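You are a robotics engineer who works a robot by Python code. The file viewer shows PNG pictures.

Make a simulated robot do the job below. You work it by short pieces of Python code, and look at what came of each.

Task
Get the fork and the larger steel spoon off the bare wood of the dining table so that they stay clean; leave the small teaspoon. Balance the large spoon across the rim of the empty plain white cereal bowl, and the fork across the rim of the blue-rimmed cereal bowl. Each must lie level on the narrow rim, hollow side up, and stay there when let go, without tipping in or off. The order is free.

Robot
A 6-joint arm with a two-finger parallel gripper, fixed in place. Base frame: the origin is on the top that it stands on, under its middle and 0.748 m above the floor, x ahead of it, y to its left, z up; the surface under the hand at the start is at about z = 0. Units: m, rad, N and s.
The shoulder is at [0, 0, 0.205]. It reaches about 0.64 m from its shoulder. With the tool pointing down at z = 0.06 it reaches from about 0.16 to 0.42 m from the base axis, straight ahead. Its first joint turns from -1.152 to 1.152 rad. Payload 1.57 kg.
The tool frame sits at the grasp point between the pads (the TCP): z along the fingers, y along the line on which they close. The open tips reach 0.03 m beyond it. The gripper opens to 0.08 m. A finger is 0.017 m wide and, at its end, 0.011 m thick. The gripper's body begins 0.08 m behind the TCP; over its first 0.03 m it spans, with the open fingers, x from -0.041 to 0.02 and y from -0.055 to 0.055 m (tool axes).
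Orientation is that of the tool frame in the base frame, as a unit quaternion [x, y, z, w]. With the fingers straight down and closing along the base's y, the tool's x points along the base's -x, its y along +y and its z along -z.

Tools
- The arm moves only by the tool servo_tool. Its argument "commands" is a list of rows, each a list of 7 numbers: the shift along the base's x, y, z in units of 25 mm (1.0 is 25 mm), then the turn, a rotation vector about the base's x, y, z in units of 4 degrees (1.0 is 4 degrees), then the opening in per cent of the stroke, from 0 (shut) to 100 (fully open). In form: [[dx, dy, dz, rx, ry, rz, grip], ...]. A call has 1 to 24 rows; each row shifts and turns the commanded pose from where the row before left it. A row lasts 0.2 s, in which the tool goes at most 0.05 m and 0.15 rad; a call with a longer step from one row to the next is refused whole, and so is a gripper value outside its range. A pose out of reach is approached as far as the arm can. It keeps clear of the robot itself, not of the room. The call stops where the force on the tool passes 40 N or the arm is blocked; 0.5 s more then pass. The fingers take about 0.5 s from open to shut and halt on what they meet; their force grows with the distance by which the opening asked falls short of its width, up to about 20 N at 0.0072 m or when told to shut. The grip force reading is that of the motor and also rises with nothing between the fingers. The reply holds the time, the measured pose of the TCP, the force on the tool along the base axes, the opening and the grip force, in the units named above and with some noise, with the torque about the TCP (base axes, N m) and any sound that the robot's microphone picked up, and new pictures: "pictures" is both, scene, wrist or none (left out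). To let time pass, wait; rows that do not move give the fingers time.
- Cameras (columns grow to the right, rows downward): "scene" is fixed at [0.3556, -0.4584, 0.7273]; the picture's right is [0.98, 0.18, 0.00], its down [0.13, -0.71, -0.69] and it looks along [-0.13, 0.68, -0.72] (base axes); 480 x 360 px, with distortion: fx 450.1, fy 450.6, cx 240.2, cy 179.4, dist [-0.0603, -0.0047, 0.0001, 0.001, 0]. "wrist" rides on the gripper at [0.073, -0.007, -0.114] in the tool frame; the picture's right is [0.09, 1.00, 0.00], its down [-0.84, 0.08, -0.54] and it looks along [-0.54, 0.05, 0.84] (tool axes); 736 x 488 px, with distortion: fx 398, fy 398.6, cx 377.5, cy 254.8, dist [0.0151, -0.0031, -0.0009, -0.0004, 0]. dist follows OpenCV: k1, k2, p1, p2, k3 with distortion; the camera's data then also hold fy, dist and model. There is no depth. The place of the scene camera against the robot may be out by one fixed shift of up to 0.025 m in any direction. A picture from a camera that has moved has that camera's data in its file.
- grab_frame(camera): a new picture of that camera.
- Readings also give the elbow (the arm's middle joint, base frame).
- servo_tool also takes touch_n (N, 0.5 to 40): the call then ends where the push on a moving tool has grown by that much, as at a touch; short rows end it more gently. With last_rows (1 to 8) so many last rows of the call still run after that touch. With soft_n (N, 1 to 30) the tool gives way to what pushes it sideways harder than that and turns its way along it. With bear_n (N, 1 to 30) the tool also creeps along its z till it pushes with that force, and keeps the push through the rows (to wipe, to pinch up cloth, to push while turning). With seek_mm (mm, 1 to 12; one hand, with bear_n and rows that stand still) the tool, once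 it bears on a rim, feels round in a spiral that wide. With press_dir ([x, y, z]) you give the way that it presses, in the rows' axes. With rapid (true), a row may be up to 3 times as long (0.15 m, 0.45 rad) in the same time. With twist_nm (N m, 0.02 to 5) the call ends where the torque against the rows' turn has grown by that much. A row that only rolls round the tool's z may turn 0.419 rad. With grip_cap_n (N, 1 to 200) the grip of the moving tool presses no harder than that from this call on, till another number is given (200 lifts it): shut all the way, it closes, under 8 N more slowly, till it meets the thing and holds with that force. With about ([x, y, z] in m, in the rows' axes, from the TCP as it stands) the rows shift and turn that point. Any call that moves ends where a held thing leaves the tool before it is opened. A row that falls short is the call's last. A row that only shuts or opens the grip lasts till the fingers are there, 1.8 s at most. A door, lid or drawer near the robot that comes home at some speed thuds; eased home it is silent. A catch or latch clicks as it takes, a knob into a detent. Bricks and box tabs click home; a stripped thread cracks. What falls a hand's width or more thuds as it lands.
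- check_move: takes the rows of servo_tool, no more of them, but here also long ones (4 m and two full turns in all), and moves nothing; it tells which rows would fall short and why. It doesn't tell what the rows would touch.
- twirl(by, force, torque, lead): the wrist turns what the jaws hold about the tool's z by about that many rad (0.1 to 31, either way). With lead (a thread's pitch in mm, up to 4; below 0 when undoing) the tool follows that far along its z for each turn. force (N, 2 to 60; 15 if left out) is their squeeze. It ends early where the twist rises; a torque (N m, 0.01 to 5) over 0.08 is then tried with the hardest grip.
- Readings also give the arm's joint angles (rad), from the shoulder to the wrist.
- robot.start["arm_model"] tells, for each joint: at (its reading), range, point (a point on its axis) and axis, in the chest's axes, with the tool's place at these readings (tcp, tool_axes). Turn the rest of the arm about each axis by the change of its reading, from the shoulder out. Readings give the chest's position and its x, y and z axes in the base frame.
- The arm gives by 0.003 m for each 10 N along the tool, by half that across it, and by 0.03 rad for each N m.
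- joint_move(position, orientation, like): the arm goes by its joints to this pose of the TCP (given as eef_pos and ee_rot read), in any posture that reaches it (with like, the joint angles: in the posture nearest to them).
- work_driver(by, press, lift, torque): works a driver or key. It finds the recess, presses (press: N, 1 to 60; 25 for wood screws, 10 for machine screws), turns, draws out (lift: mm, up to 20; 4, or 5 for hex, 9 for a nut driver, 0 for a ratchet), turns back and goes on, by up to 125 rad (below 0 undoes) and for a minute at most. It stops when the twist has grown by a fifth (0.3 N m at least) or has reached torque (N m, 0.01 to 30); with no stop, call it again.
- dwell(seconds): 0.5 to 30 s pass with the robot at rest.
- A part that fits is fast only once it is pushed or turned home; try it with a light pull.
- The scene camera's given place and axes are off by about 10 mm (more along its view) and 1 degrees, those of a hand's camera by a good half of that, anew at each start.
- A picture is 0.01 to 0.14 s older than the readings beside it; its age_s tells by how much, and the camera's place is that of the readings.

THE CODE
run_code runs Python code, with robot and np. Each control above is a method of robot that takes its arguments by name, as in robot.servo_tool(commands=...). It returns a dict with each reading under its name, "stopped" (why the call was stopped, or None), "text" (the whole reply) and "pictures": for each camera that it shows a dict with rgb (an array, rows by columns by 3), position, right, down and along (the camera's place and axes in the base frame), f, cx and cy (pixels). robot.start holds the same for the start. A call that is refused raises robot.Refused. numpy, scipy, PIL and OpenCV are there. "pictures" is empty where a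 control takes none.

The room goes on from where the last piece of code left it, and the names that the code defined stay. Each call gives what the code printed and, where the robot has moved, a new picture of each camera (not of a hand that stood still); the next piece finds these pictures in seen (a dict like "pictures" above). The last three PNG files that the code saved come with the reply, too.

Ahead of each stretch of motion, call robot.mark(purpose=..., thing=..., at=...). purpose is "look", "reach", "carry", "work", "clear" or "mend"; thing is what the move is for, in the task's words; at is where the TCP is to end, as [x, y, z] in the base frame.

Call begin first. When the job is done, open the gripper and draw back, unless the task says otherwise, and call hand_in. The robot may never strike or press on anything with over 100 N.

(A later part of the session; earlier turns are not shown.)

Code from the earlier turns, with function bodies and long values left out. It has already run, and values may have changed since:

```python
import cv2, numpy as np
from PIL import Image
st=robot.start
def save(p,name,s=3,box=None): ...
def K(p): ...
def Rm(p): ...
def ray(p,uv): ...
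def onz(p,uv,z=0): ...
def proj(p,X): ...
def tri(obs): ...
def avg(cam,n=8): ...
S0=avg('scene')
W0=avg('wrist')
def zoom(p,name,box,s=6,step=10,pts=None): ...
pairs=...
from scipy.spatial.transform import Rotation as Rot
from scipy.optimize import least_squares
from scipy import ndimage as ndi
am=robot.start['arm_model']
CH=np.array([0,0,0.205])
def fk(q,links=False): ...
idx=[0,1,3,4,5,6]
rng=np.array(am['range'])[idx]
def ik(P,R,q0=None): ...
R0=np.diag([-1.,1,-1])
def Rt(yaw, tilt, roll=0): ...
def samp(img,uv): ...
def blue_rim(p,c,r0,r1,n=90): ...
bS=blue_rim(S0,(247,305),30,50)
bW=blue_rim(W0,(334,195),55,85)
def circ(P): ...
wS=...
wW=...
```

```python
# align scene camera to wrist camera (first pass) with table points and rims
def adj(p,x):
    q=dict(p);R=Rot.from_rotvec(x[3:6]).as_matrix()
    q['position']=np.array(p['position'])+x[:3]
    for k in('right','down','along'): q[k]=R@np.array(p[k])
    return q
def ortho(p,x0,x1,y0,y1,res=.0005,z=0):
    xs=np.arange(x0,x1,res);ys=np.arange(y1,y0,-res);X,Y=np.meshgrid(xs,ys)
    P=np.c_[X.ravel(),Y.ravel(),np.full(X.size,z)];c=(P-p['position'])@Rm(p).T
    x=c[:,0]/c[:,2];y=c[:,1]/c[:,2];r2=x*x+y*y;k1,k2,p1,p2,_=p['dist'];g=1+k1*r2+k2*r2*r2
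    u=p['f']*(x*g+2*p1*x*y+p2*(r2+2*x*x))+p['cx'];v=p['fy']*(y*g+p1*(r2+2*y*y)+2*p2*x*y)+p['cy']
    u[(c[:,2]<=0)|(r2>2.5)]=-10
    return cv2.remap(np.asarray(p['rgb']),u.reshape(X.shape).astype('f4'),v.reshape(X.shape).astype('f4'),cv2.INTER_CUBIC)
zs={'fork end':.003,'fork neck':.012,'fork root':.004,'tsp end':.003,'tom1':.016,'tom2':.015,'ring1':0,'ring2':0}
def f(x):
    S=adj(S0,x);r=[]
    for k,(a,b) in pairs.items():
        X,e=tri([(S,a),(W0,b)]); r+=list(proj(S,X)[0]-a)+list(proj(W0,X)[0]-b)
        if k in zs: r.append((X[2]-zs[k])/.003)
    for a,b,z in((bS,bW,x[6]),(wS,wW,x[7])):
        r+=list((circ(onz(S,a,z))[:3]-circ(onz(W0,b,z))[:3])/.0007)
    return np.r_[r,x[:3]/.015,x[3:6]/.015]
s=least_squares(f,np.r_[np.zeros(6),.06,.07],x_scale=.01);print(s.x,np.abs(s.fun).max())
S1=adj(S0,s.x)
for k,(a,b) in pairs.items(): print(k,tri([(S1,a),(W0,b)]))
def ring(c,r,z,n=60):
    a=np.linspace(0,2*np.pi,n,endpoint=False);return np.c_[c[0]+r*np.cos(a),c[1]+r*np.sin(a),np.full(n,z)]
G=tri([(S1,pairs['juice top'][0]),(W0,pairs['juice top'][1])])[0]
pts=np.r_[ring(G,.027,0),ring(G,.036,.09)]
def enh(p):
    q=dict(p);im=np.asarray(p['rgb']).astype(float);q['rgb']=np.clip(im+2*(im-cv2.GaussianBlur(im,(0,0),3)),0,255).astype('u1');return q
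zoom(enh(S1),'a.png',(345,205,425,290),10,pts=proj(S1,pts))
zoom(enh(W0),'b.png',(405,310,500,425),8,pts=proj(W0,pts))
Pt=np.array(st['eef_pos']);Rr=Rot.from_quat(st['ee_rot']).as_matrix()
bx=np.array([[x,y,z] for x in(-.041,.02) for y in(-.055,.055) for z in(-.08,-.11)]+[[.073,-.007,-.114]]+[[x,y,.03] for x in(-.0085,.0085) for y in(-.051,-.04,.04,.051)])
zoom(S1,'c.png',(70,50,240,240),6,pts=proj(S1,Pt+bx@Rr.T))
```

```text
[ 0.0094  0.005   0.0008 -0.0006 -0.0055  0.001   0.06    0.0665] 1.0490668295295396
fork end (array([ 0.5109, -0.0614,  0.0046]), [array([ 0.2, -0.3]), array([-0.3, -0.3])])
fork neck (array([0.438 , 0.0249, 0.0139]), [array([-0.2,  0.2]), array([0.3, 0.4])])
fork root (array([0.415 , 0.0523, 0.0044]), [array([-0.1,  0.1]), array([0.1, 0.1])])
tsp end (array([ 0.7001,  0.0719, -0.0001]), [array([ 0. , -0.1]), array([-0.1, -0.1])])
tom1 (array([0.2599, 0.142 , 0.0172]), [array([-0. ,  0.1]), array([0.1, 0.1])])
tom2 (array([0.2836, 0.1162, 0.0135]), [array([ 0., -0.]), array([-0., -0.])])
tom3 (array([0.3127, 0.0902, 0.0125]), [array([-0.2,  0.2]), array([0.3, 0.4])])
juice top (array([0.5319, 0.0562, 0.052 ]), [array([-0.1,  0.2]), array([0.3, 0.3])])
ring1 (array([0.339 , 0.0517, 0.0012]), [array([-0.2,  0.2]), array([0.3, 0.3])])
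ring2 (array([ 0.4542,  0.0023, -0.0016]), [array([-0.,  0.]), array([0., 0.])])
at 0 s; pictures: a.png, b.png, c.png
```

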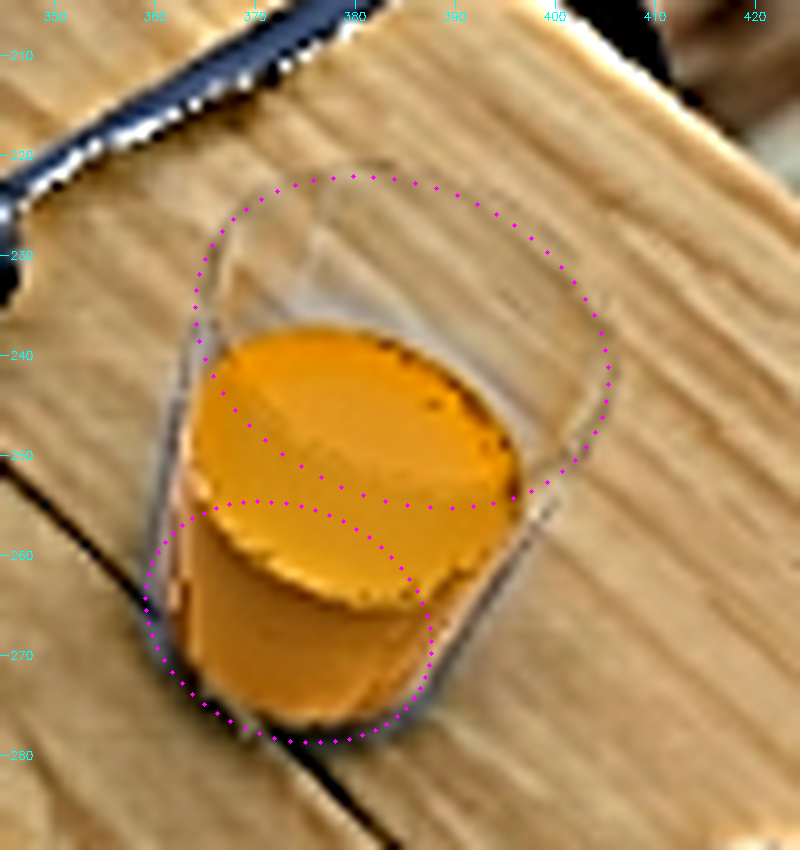

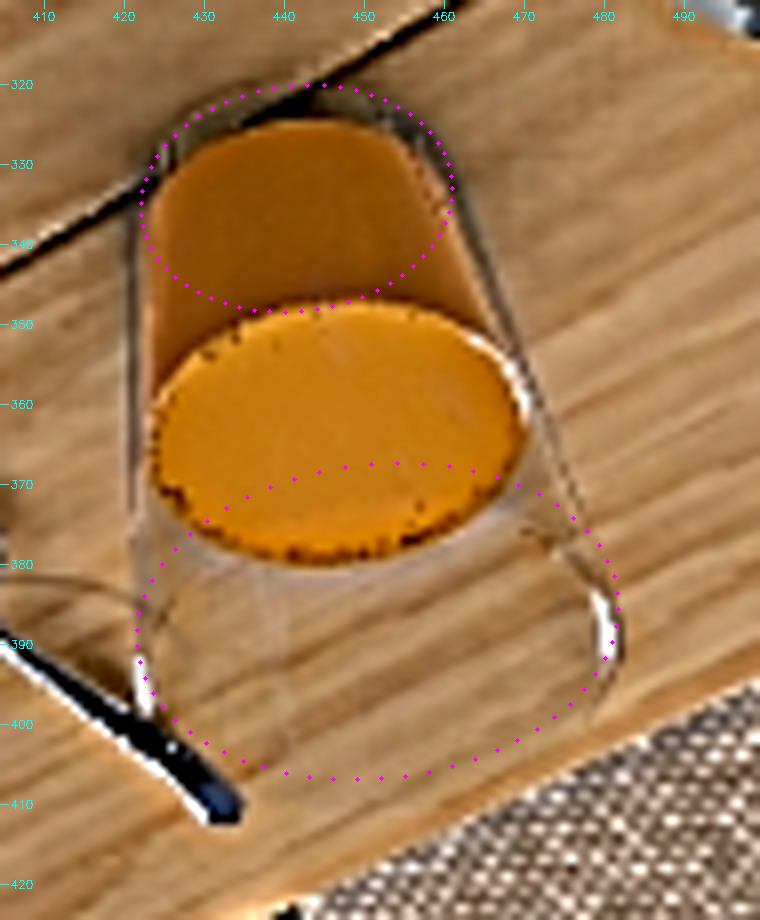

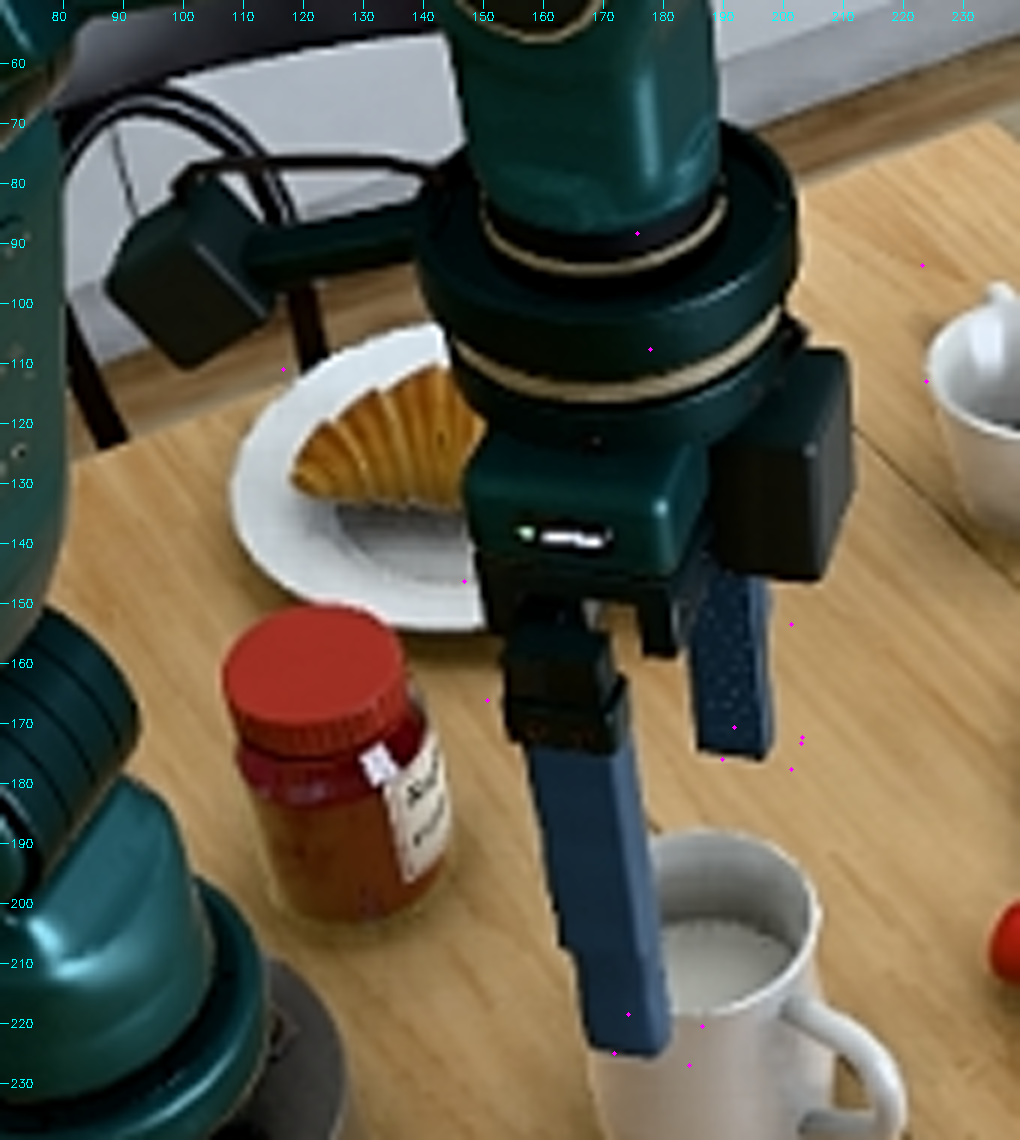

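```python
last=dict(robot.start)
def pose(r=None):
    r=r or last
    return np.array(r['eef_pos'],float),Rot.from_quat(r['ee_rot']).as_matrix()
cmd={'P':pose()[0],'R':pose()[1],'g':100.}
def ease(t): return .5-.5*np.cos(np.pi*t)
def bez(ctrl,s):
    c=[np.array(x,float) for x in ctrl]
    while len(c)>1: c=[(1-s)*a+s*b for a,b in zip(c[:-1],c[1:])]
    return c[0]
def plan(P,R=None,g=None,n=10,via=(),rwin=(0,1),gwin=(0,1)):
    P0,Ra,g0=cmd['P'],cmd['R'],cmd['g'];R=Ra if R is None else R;g=g0 if g is None else g
    rv=Rot.from_matrix(R@Ra.T).as_rotvec();out=[]
    for i in range(1,n+1):
        t=i/n;s=ease(t);sr=ease(np.clip((t-rwin[0])/(rwin[1]-rwin[0]),0,1));sg=np.clip((t-gwin[0])/(gwin[1]-gwin[0]),0,1)
        out.append((bez([P0,*via,P],s),Rot.from_rotvec(rv*sr).as_matrix()@Ra,g0+(g-g0)*sg))
    return out
def rows(path):
    P,R=cmd['P'],cmd['R'];o=[]
    for p,r,g in path:
        o.append([*map(float,(p-P)/.025),*map(float,np.degrees(Rot.from_matrix(r@R.T).as_rotvec())/4),float(g)]);P,R=p,r
    return o
log=[]
def run(path,**kw):
    global last
    r=robot.servo_tool(commands=rows(path),**kw);last=r;log.append(r)
    cmd['P'],cmd['R'],cmd['g']=path[-1]
    print(r['text']);p,R=pose(r)
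    print('err',p-cmd['P'],np.degrees(Rot.from_matrix(R@cmd['R'].T).as_rotvec()))
    if r['stopped']: cmd['P'],cmd['R']=p,R
    return r
Rf=Rt(-50,22);tipf=np.array([.455,.008,.004]);Ppre=tipf-(.03+.07)*Rf[:,2]
path=plan(Ppre,Rf,45,n=14,via=[Ppre-.09*Rf[:,2]],rwin=(0,.9),gwin=(.2,.7))
ck=robot.check_move(commands=rows(path));print(ck['text'] if 'text' in ck else ck)
print(np.array(rows(path)))
```

```text
every row is in reach
[[  0.1876   0.1222  -0.1118  -0.0374  -0.0789  -0.1905 100.    ]
 [  0.5413   0.3497  -0.3277  -0.1098  -0.2318  -0.5597 100.    ]
 [  0.8337   0.5291  -0.5213  -0.1755  -0.3704  -0.8943  98.4286]
 [  1.0349   0.6379  -0.6805  -0.2303  -0.486   -1.1736  90.5714]
 [  1.1294   0.6658  -0.7963  -0.2709  -0.5717  -1.3803  82.7143]
 [  1.1179   0.6163  -0.8638  -0.2947  -0.6219  -1.5017  74.8571]
 [  1.0162   0.5053  -0.8822  -0.3003  -0.6337  -1.5301  67.    ]
 [  0.8514   0.3581  -0.8542  -0.2873  -0.6063  -1.464   59.1429]
 [  0.656    0.2038  -0.7856  -0.2565  -0.5414  -1.3073  51.2857]
 [  0.4619   0.0698  -0.6833  -0.2099  -0.443   -1.0697  45.    ]
 [  0.294   -0.0236  -0.5551  -0.1503  -0.3172  -0.766   45.    ]
 [  0.1662  -0.0669  -0.4083  -0.0814  -0.1718  -0.4149  45.    ]
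 [  0.0794  -0.0628  -0.2495  -0.0135  -0.0285  -0.0688  45.    ]
 [  0.0228  -0.025   -0.0839   0.       0.       0.      45.    ]]
at 0 s; pictures: scene, wrist
```

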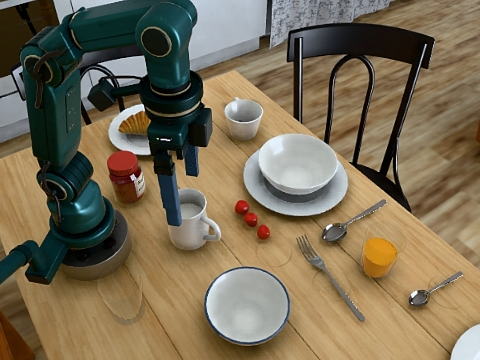

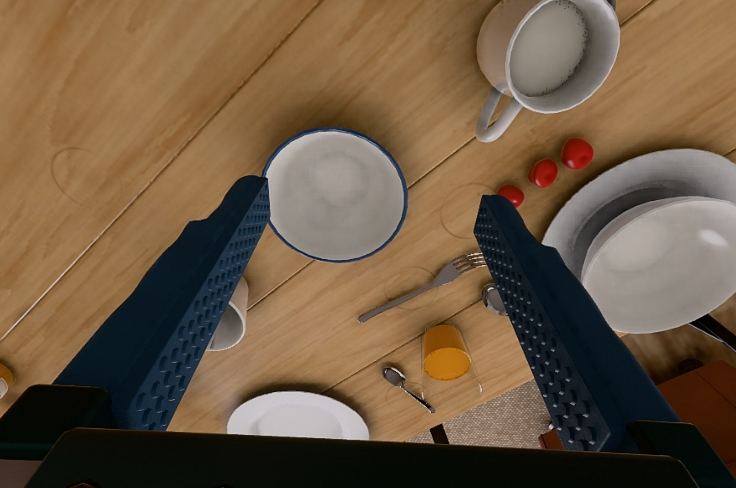

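```python
def snap():
    w=avg('wrist');s=avg('scene',4)
    return w,s
robot.mark(purpose='reach',thing='fork',at=[float(v) for v in tipf-.03*Rf[:,2]])
r=run(path)
W1,Sa=snap();r1=r
save(W1,'a.png',2);save(Sa,'b.png',3)
```

```text
time_s: 3.4
eef_pos: [0.4308, 0.0355, 0.0975]
ee_rot: [0.414, 0.889, -0.082, 0.176]
contact_force: [0.4, -0.4, 0.4]
torque: [0.0, -0.01, 0.0]
opening: 0.0354
grip_force: 0.1
joint angles: [-0.349, 0.918, 0.0, 0.998, -0.407, 1.121, 1.379]
elbow: [0.1812, 0.0661, 0.3227]
joints allow a turn about the tool's z of: [1.571, -4.363]
chest position: [-0.0002, -0.0003, 0.2053]
chest axes: [[1.0, 0.0, 0.0], [0.0, 1.0, 0.0], [0.0, 0.0, 1.0]]
err [-0.0001 -0.0012  0.0008] [-0.3076 -0.2533  0.0572]
at 3 s; pictures: scene, wrist, a.png, b.png
```

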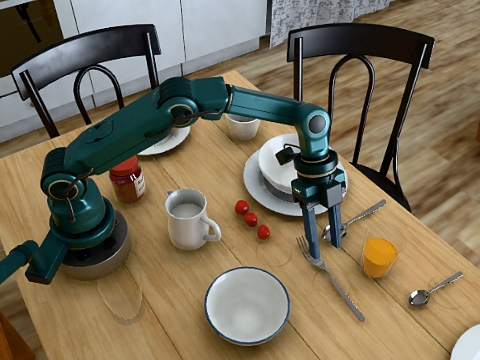

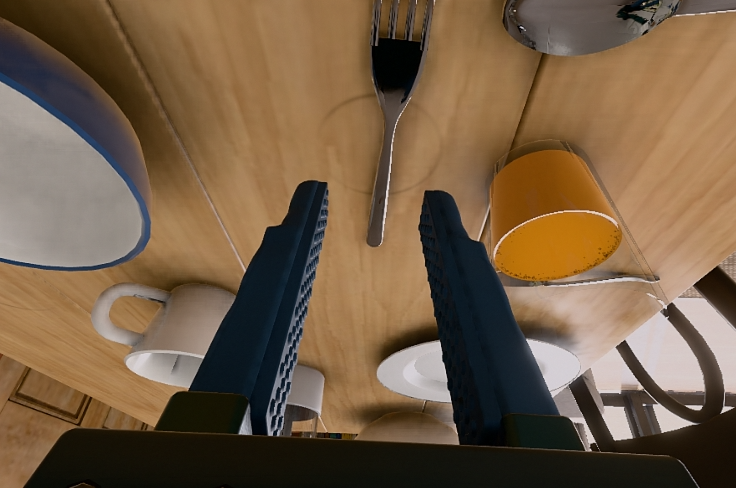

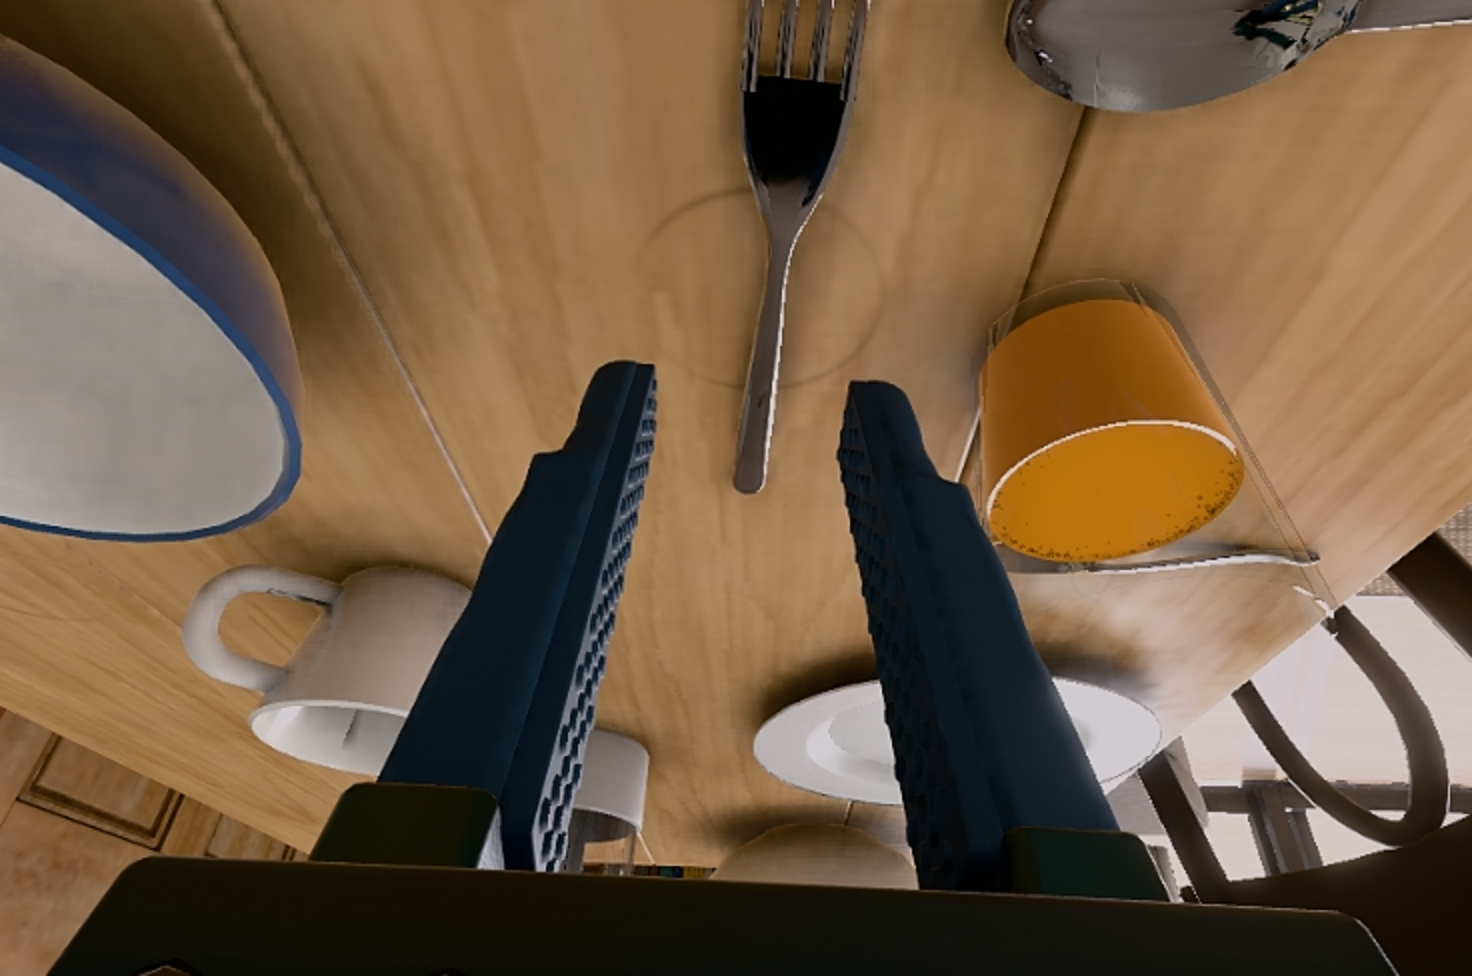

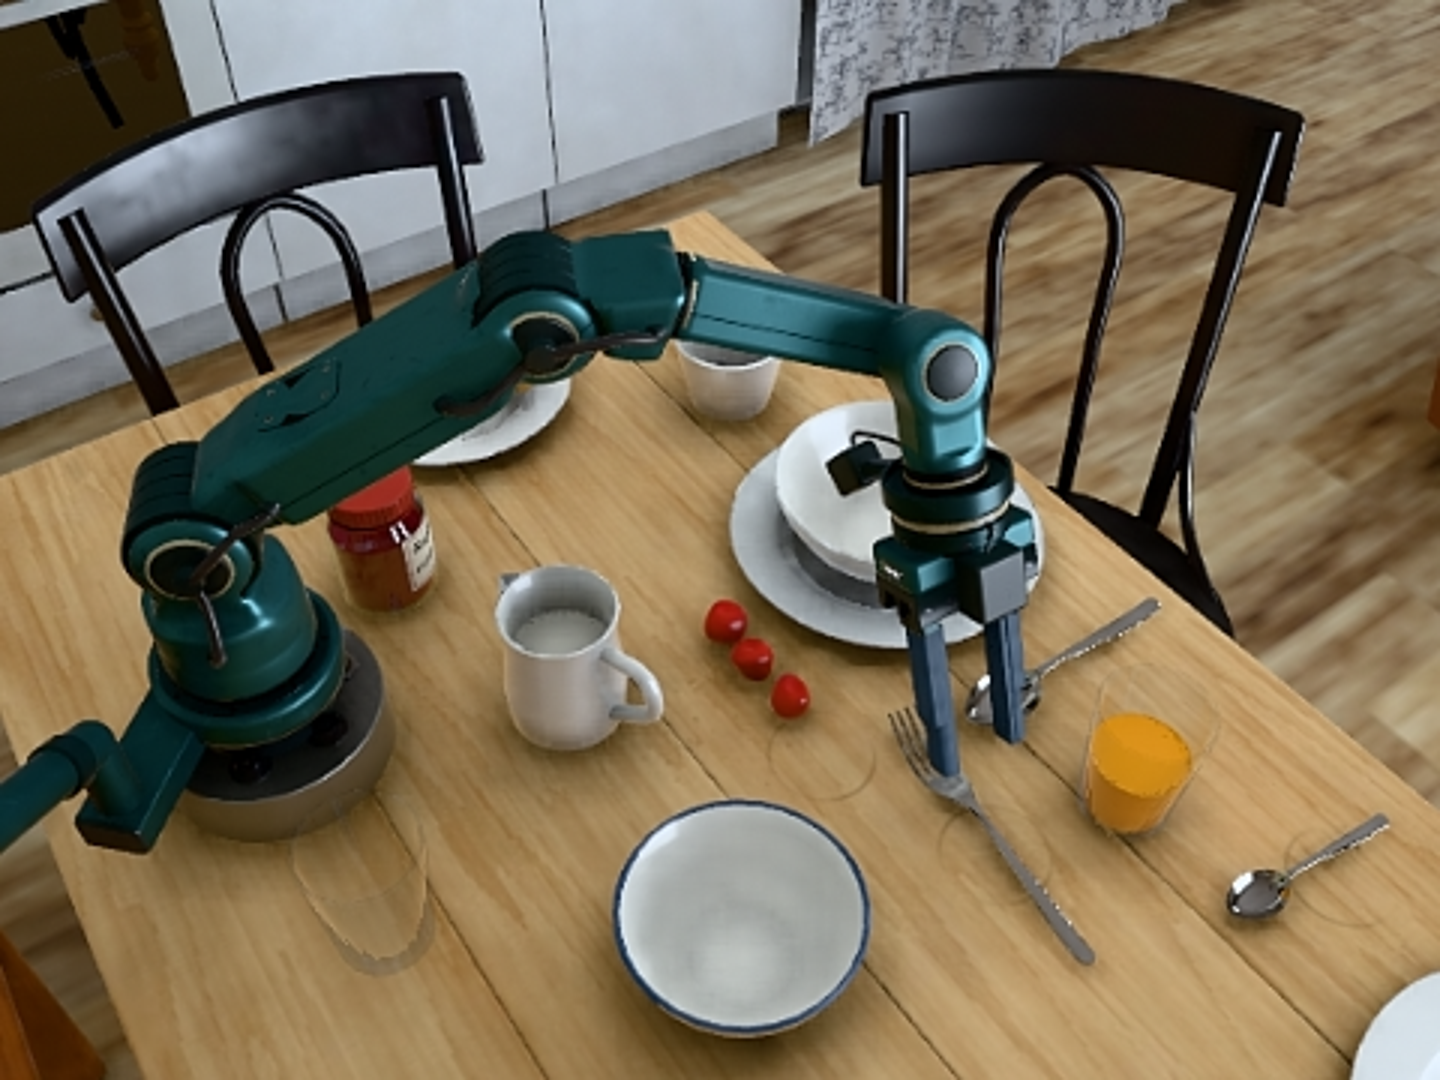

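```python
B=(.25,.75,-.25,.2)
ims=[ortho(p,*B,res=.0007) for p in (W0,W1,S1)]
def hp(im,s1=1.2,s2=6):
    g=np.log(im.astype('f4').mean(2)+5);return cv2.GaussianBlur(g,(0,0),s1)-cv2.GaussianBlur(g,(0,0),s2)
Image.fromarray(np.vstack([np.hstack(ims[:2]),np.hstack([np.repeat(np.clip(128+hp(i)*2500,0,255).astype('u1')[...,None],3,2) for i in ims[:2]])])).save('a.png')
zoom(W1,'b.png',(280,0,480,260),5)
P1,R1=pose(r1)
tp=lambda o:np.array([[x,y*o/2,.03] for x in(.0085,-.0085) for y in(-1,1)])
print(proj(W1,P1+tp(.0354)@R1.T));print(proj(W0,Pt+tp(.0799)@Rr.T))
print(R1.T@(W1['position']-P1),Rm(W1)@R1);print(Rr.T@(W0['position']-Pt),Rm(W0)@Rr)
Sa1=adj(Sa,s.x)
zoom(Sa1,'c.png',(270,140,360,275),8,pts=proj(Sa1,P1+np.r_[tp(.0354),tp(.0574)]@R1.T))
```

```text
[[337.3205 190.9096]
 [426.8783 198.7591]
 [335.7406 228.9389]
 [420.3708 235.9571]]
[[278.8644 190.0274]
 [480.1077 207.1989]
 [280.6756 228.1128]
 [470.8378 243.4893]]
[ 0.0727 -0.0076 -0.1147] [[ 0.0932  0.9957  0.0022]
 [-0.8384  0.0797 -0.5391]
 [-0.5369  0.0484  0.8422]]
[ 0.0749 -0.0068 -0.1145] [[ 0.0907  0.9959  0.0034]
 [-0.8371  0.0782 -0.5414]
 [-0.5394  0.0462  0.8408]]
at 3 s; pictures: a.png, b.png, c.png
```

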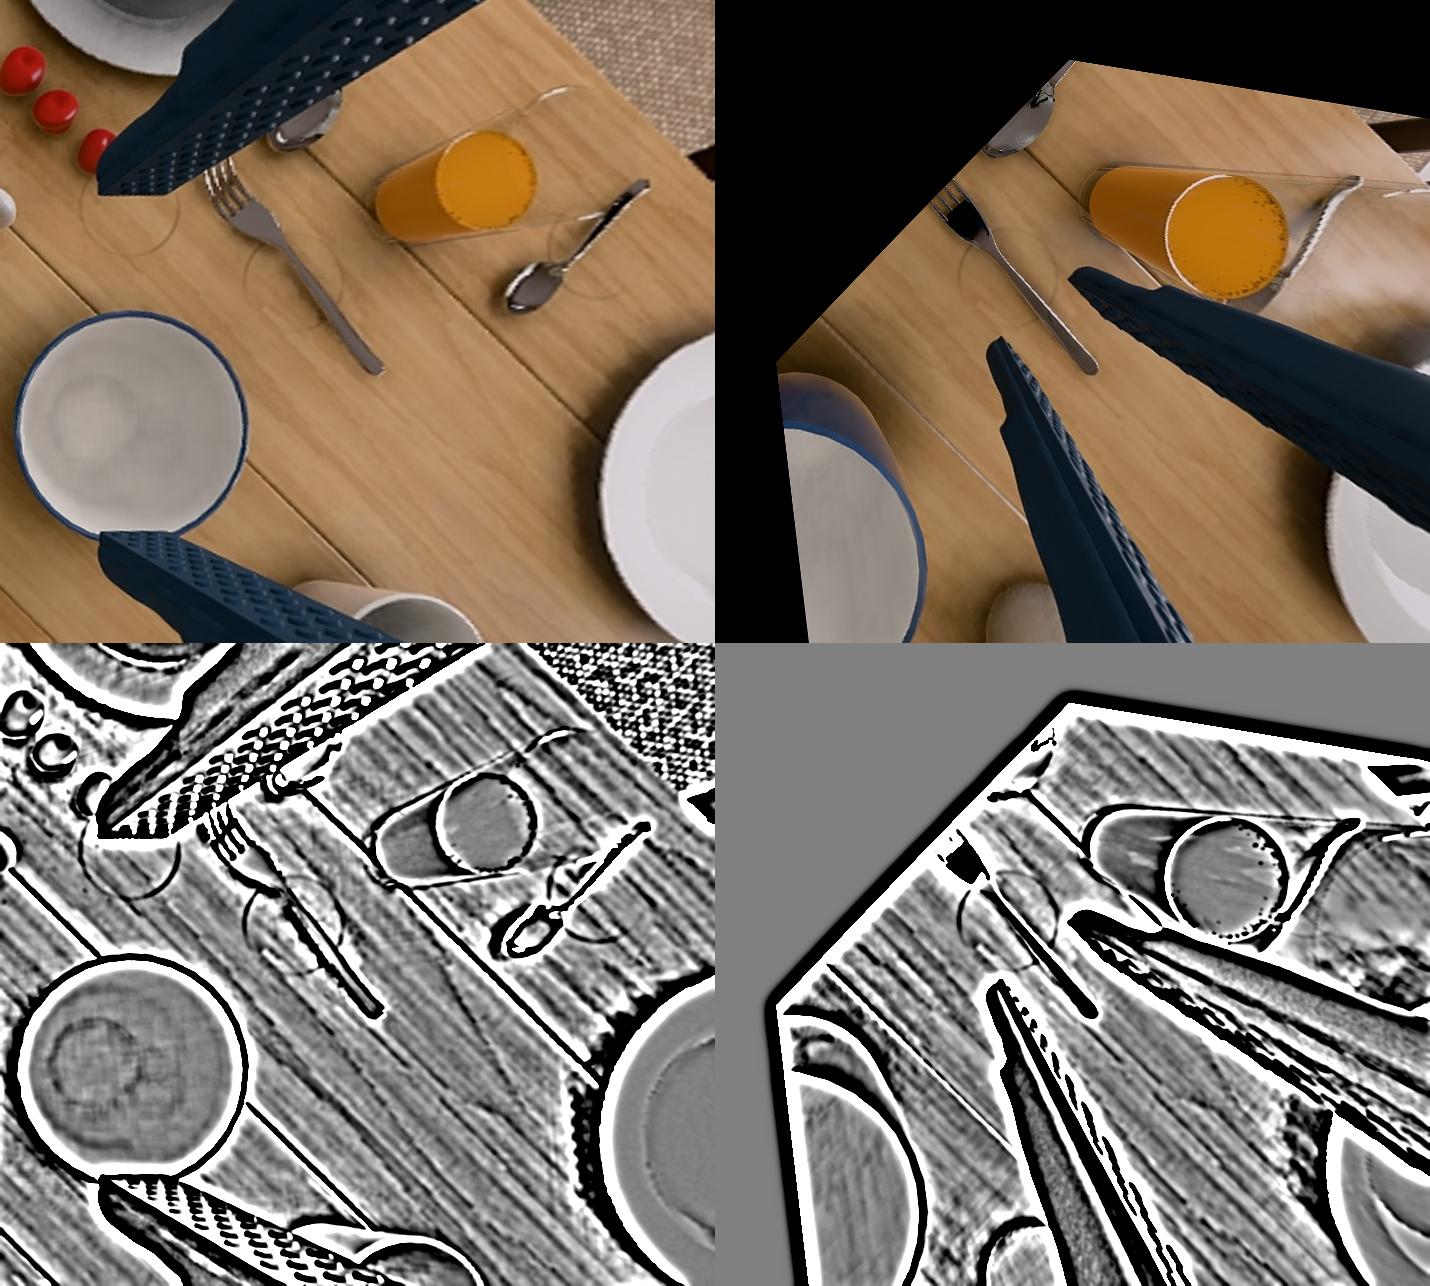

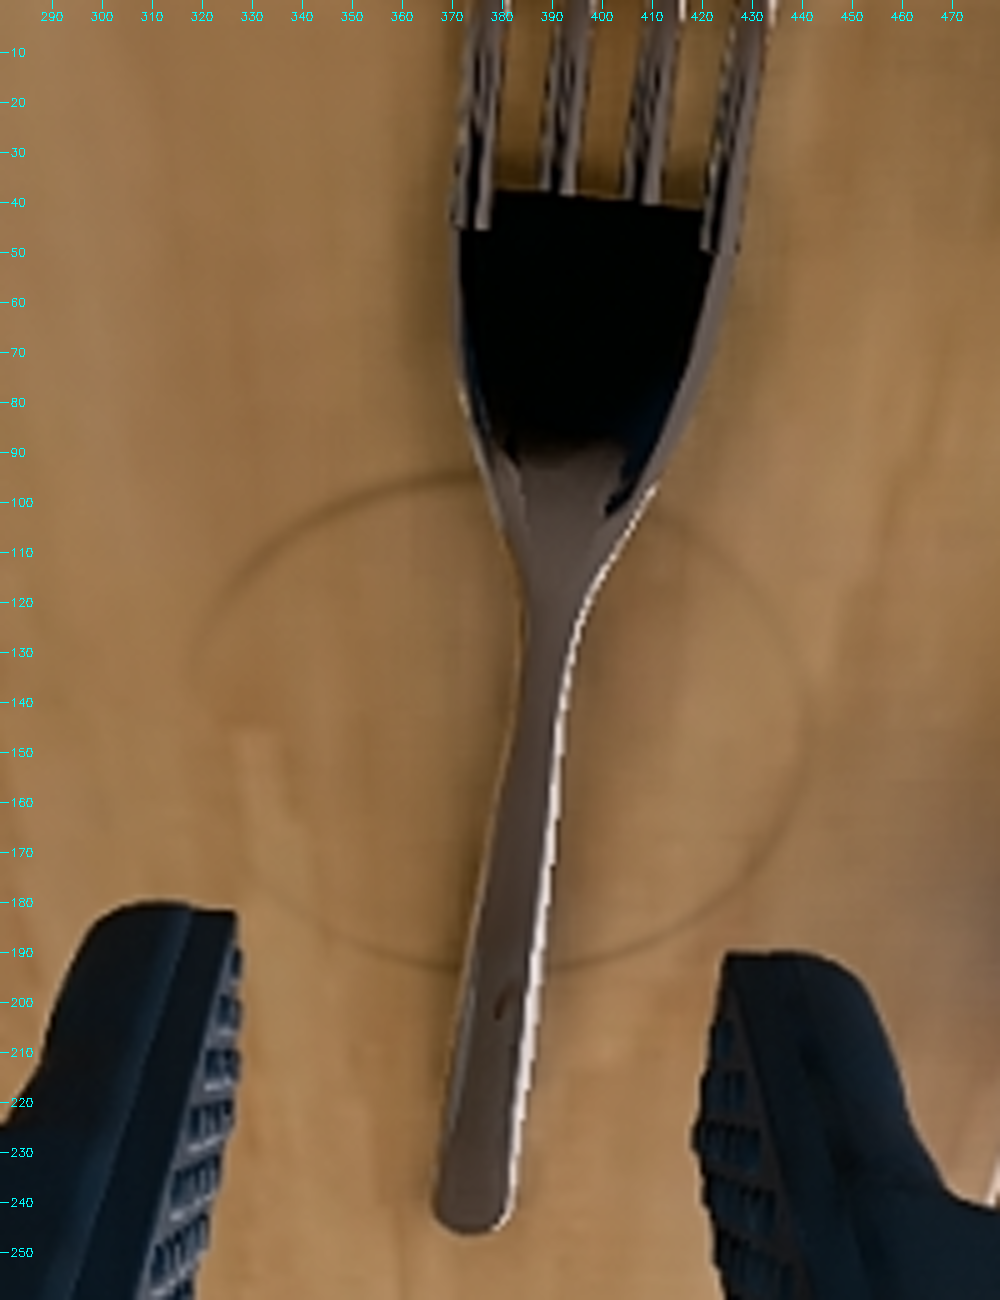

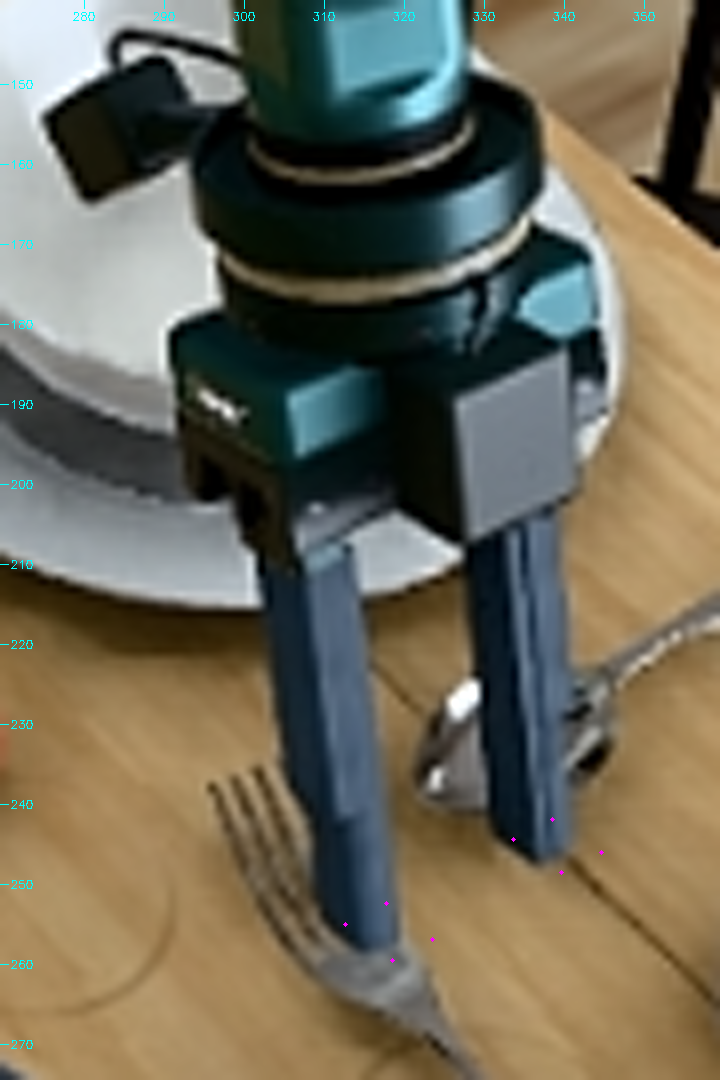

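```python
for r_,w in((st,W0),(r1,W1)):
    p,R=fk(r_['joint angles']);print(p-np.array(r_['eef_pos']),R.T@(w['position']-p),(Rm(w)@R).ravel())
for i in range(4):
    g=robot.grab_frame(camera='wrist');print([ (k,g[k]) for k in g if k in('eef_pos','ee_rot','opening')],g['pictures']['wrist']['position'],g['pictures']['wrist']['along'])
def bright(p,gm=.5):
    q=dict(p);q['rgb']=(255*(np.asarray(p['rgb'])/255.)**gm).astype('u1');return q
zoom(bright(W1),'a.png',(280,165,470,260),7)
zoom(bright(W0),'b.png',(235,160,515,260),5)
```

```text
[-0.0001  0.      0.0009] [ 0.0749 -0.0069 -0.1135] [ 0.0888  0.9961  0.0014 -0.8371  0.0754 -0.5419 -0.5399  0.0469  0.8405]
[0.0001 0.0006 0.0003] [ 0.0727 -0.008  -0.114 ] [ 0.0919  0.9958  0.0016 -0.8375  0.0781 -0.5408 -0.5387  0.0483  0.8411]
[] [0.3536 0.1155 0.1758] [ 0.563  -0.5945 -0.5741]
[] [0.3536 0.1155 0.1758] [ 0.563  -0.5945 -0.5741]
[] [0.3536 0.1155 0.1758] [ 0.563  -0.5945 -0.5741]
[] [0.3536 0.1155 0.1758] [ 0.563  -0.5945 -0.5741]
at 3 s; pictures: a.png, b.png
```

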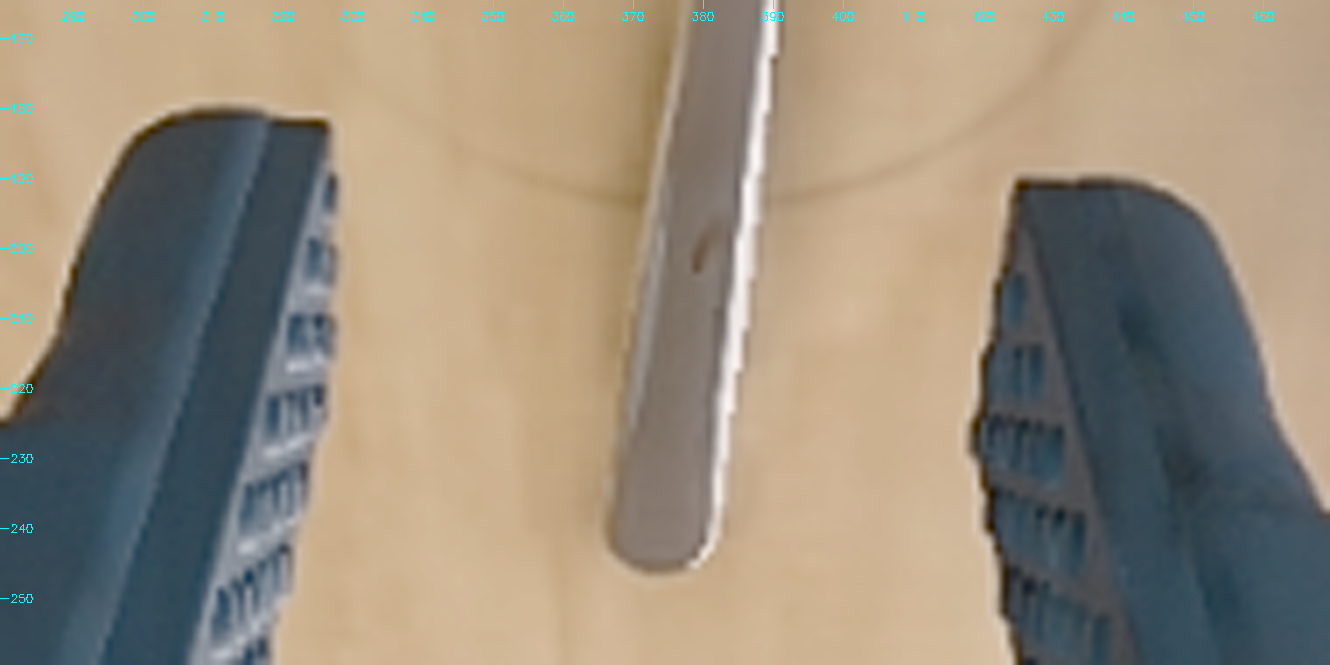

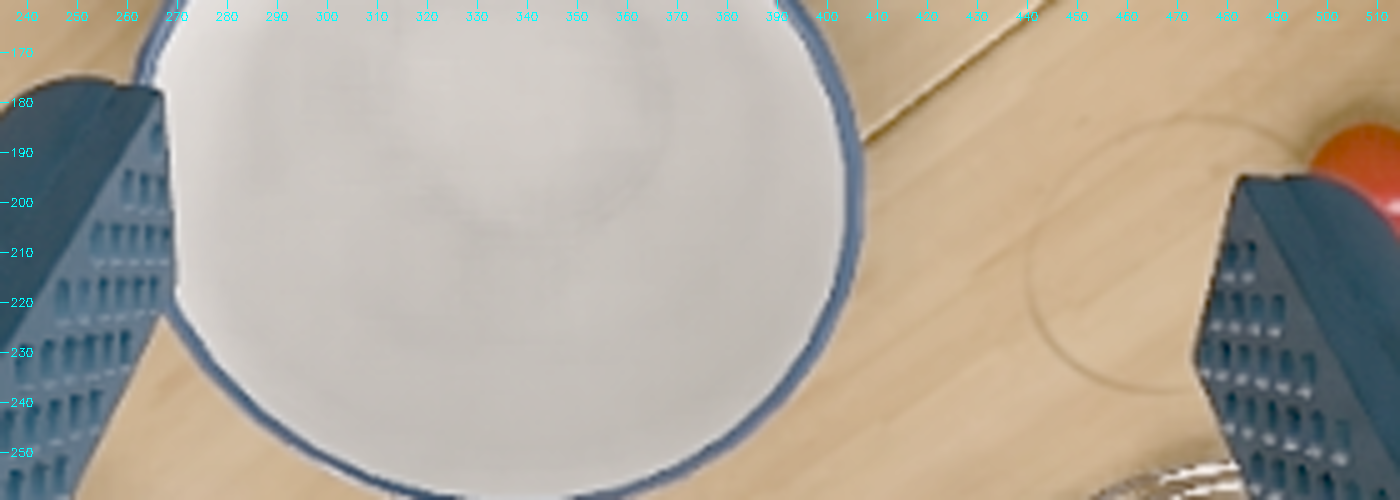

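```python
def trace(p,X,score,w=6,thr=0.,keep=None):
    uv=proj(p,X);t=np.gradient(uv,axis=0);n=np.c_[-t[:,1],t[:,0]];n/=np.linalg.norm(n,axis=1,keepdims=True)
    H,Wd=score.shape;out=[];dd=np.arange(-w,w+.01,.25)
    dep=(X-p['position'])@p['along']
    for u,m,de in zip(uv,n,dep):
        if de<.02 or not(3<u[0]<Wd-4 and 3<u[1]<H-4):continue
        v=samp(score,u+dd[:,None]*m);i=v.argmax()
        if v[i]>thr and 1<i<len(dd)-2:
            lo=i;hi=i;h=thr*.5+(v[i]-thr*.5)*.5
            while lo>0 and v[lo-1]>h:lo-=1
            while hi<len(dd)-1 and v[hi+1]>h:hi+=1
            if lo==0 or hi==len(dd)-1: continue
            ww=v[lo:hi+1]-h;q=u+m*(dd[lo:hi+1]@ww/ww.sum())
            if keep is None or keep[int(np.clip(q[1],0,H-1)),int(np.clip(q[0],0,Wd-1))]: out.append(q)
    return np.array(out).reshape(-1,2)
def woodmask(p,er=3):
    hsv=cv2.cvtColor(cv2.GaussianBlur(np.asarray(p['rgb']),(0,0),1),cv2.COLOR_RGB2HSV)
    m=(hsv[...,0]>9)&(hsv[...,0]<24)&(hsv[...,1]>80)&(hsv[...,1]<200)&(hsv[...,2]>70)
    return ndi.binary_erosion(m,iterations=er)
def dark(p,s=1.): return -hp(np.asarray(p['rgb']),.7*s,2.5*s)
def blue(p):
    im=cv2.GaussianBlur(np.asarray(p['rgb']).astype('f4'),(0,0),.6);return (im[...,2]+5)/(im[...,0]+5)-1
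def line(a,b,n=40): return np.linspace(np.r_[a,0][:3],np.r_[b,0][:3],n)
views={'W0':W0,'W1':W1,'S':S0};cur={'W0':W0,'W1':W1,'S':S1}
seamA=onz(W0,[(481,299),(346,378)]);seamB=onz(W0,[(470,141),(250,307)])
curves={}
for v,p in cur.items():
    wm=woodmask(p);d=dark(p,1.5 if v=='W1' else 1);w=10 if v=='W1' else 3
    curves['ring1',v]=trace(p,ring((.339,.0517),.034,0),d,w,.012,wm) if v!='W1' else np.zeros((0,2))
    curves['ring2',v]=trace(p,ring((.454,.0025),.0345,0),d,w,.012,wm)
    curves['seamA',v]=trace(p,line(*seamA),d,w,.06,woodmask(p,1))
    curves['seamB',v]=trace(p,line(*seamB),d if v!='W1' else -d,w,.04,woodmask(p,1) if v!='W1' else None)
    curves['blue',v]=trace(p,ring((.3124,-.0947),.068,.06,120),blue(p),14 if v=='W1' else 4,.3)
def show(v,name,s=2):
    im=cv2.resize(np.asarray(views[v]['rgb']),None,fx=s,fy=s,interpolation=cv2.INTER_CUBIC)
    for (k,vv),u in curves.items():
        if vv==v:
            for a in u: cv2.circle(im,(int((a[0]+.5)*s),int((a[1]+.5)*s)),2,(0,255,0),-1)
    Image.fromarray(im).save(name)
show('W0','a.png');show('W1','b.png');show('S','c.png',3)
```

```text
at 3 s; pictures: a.png, b.png, c.png
```

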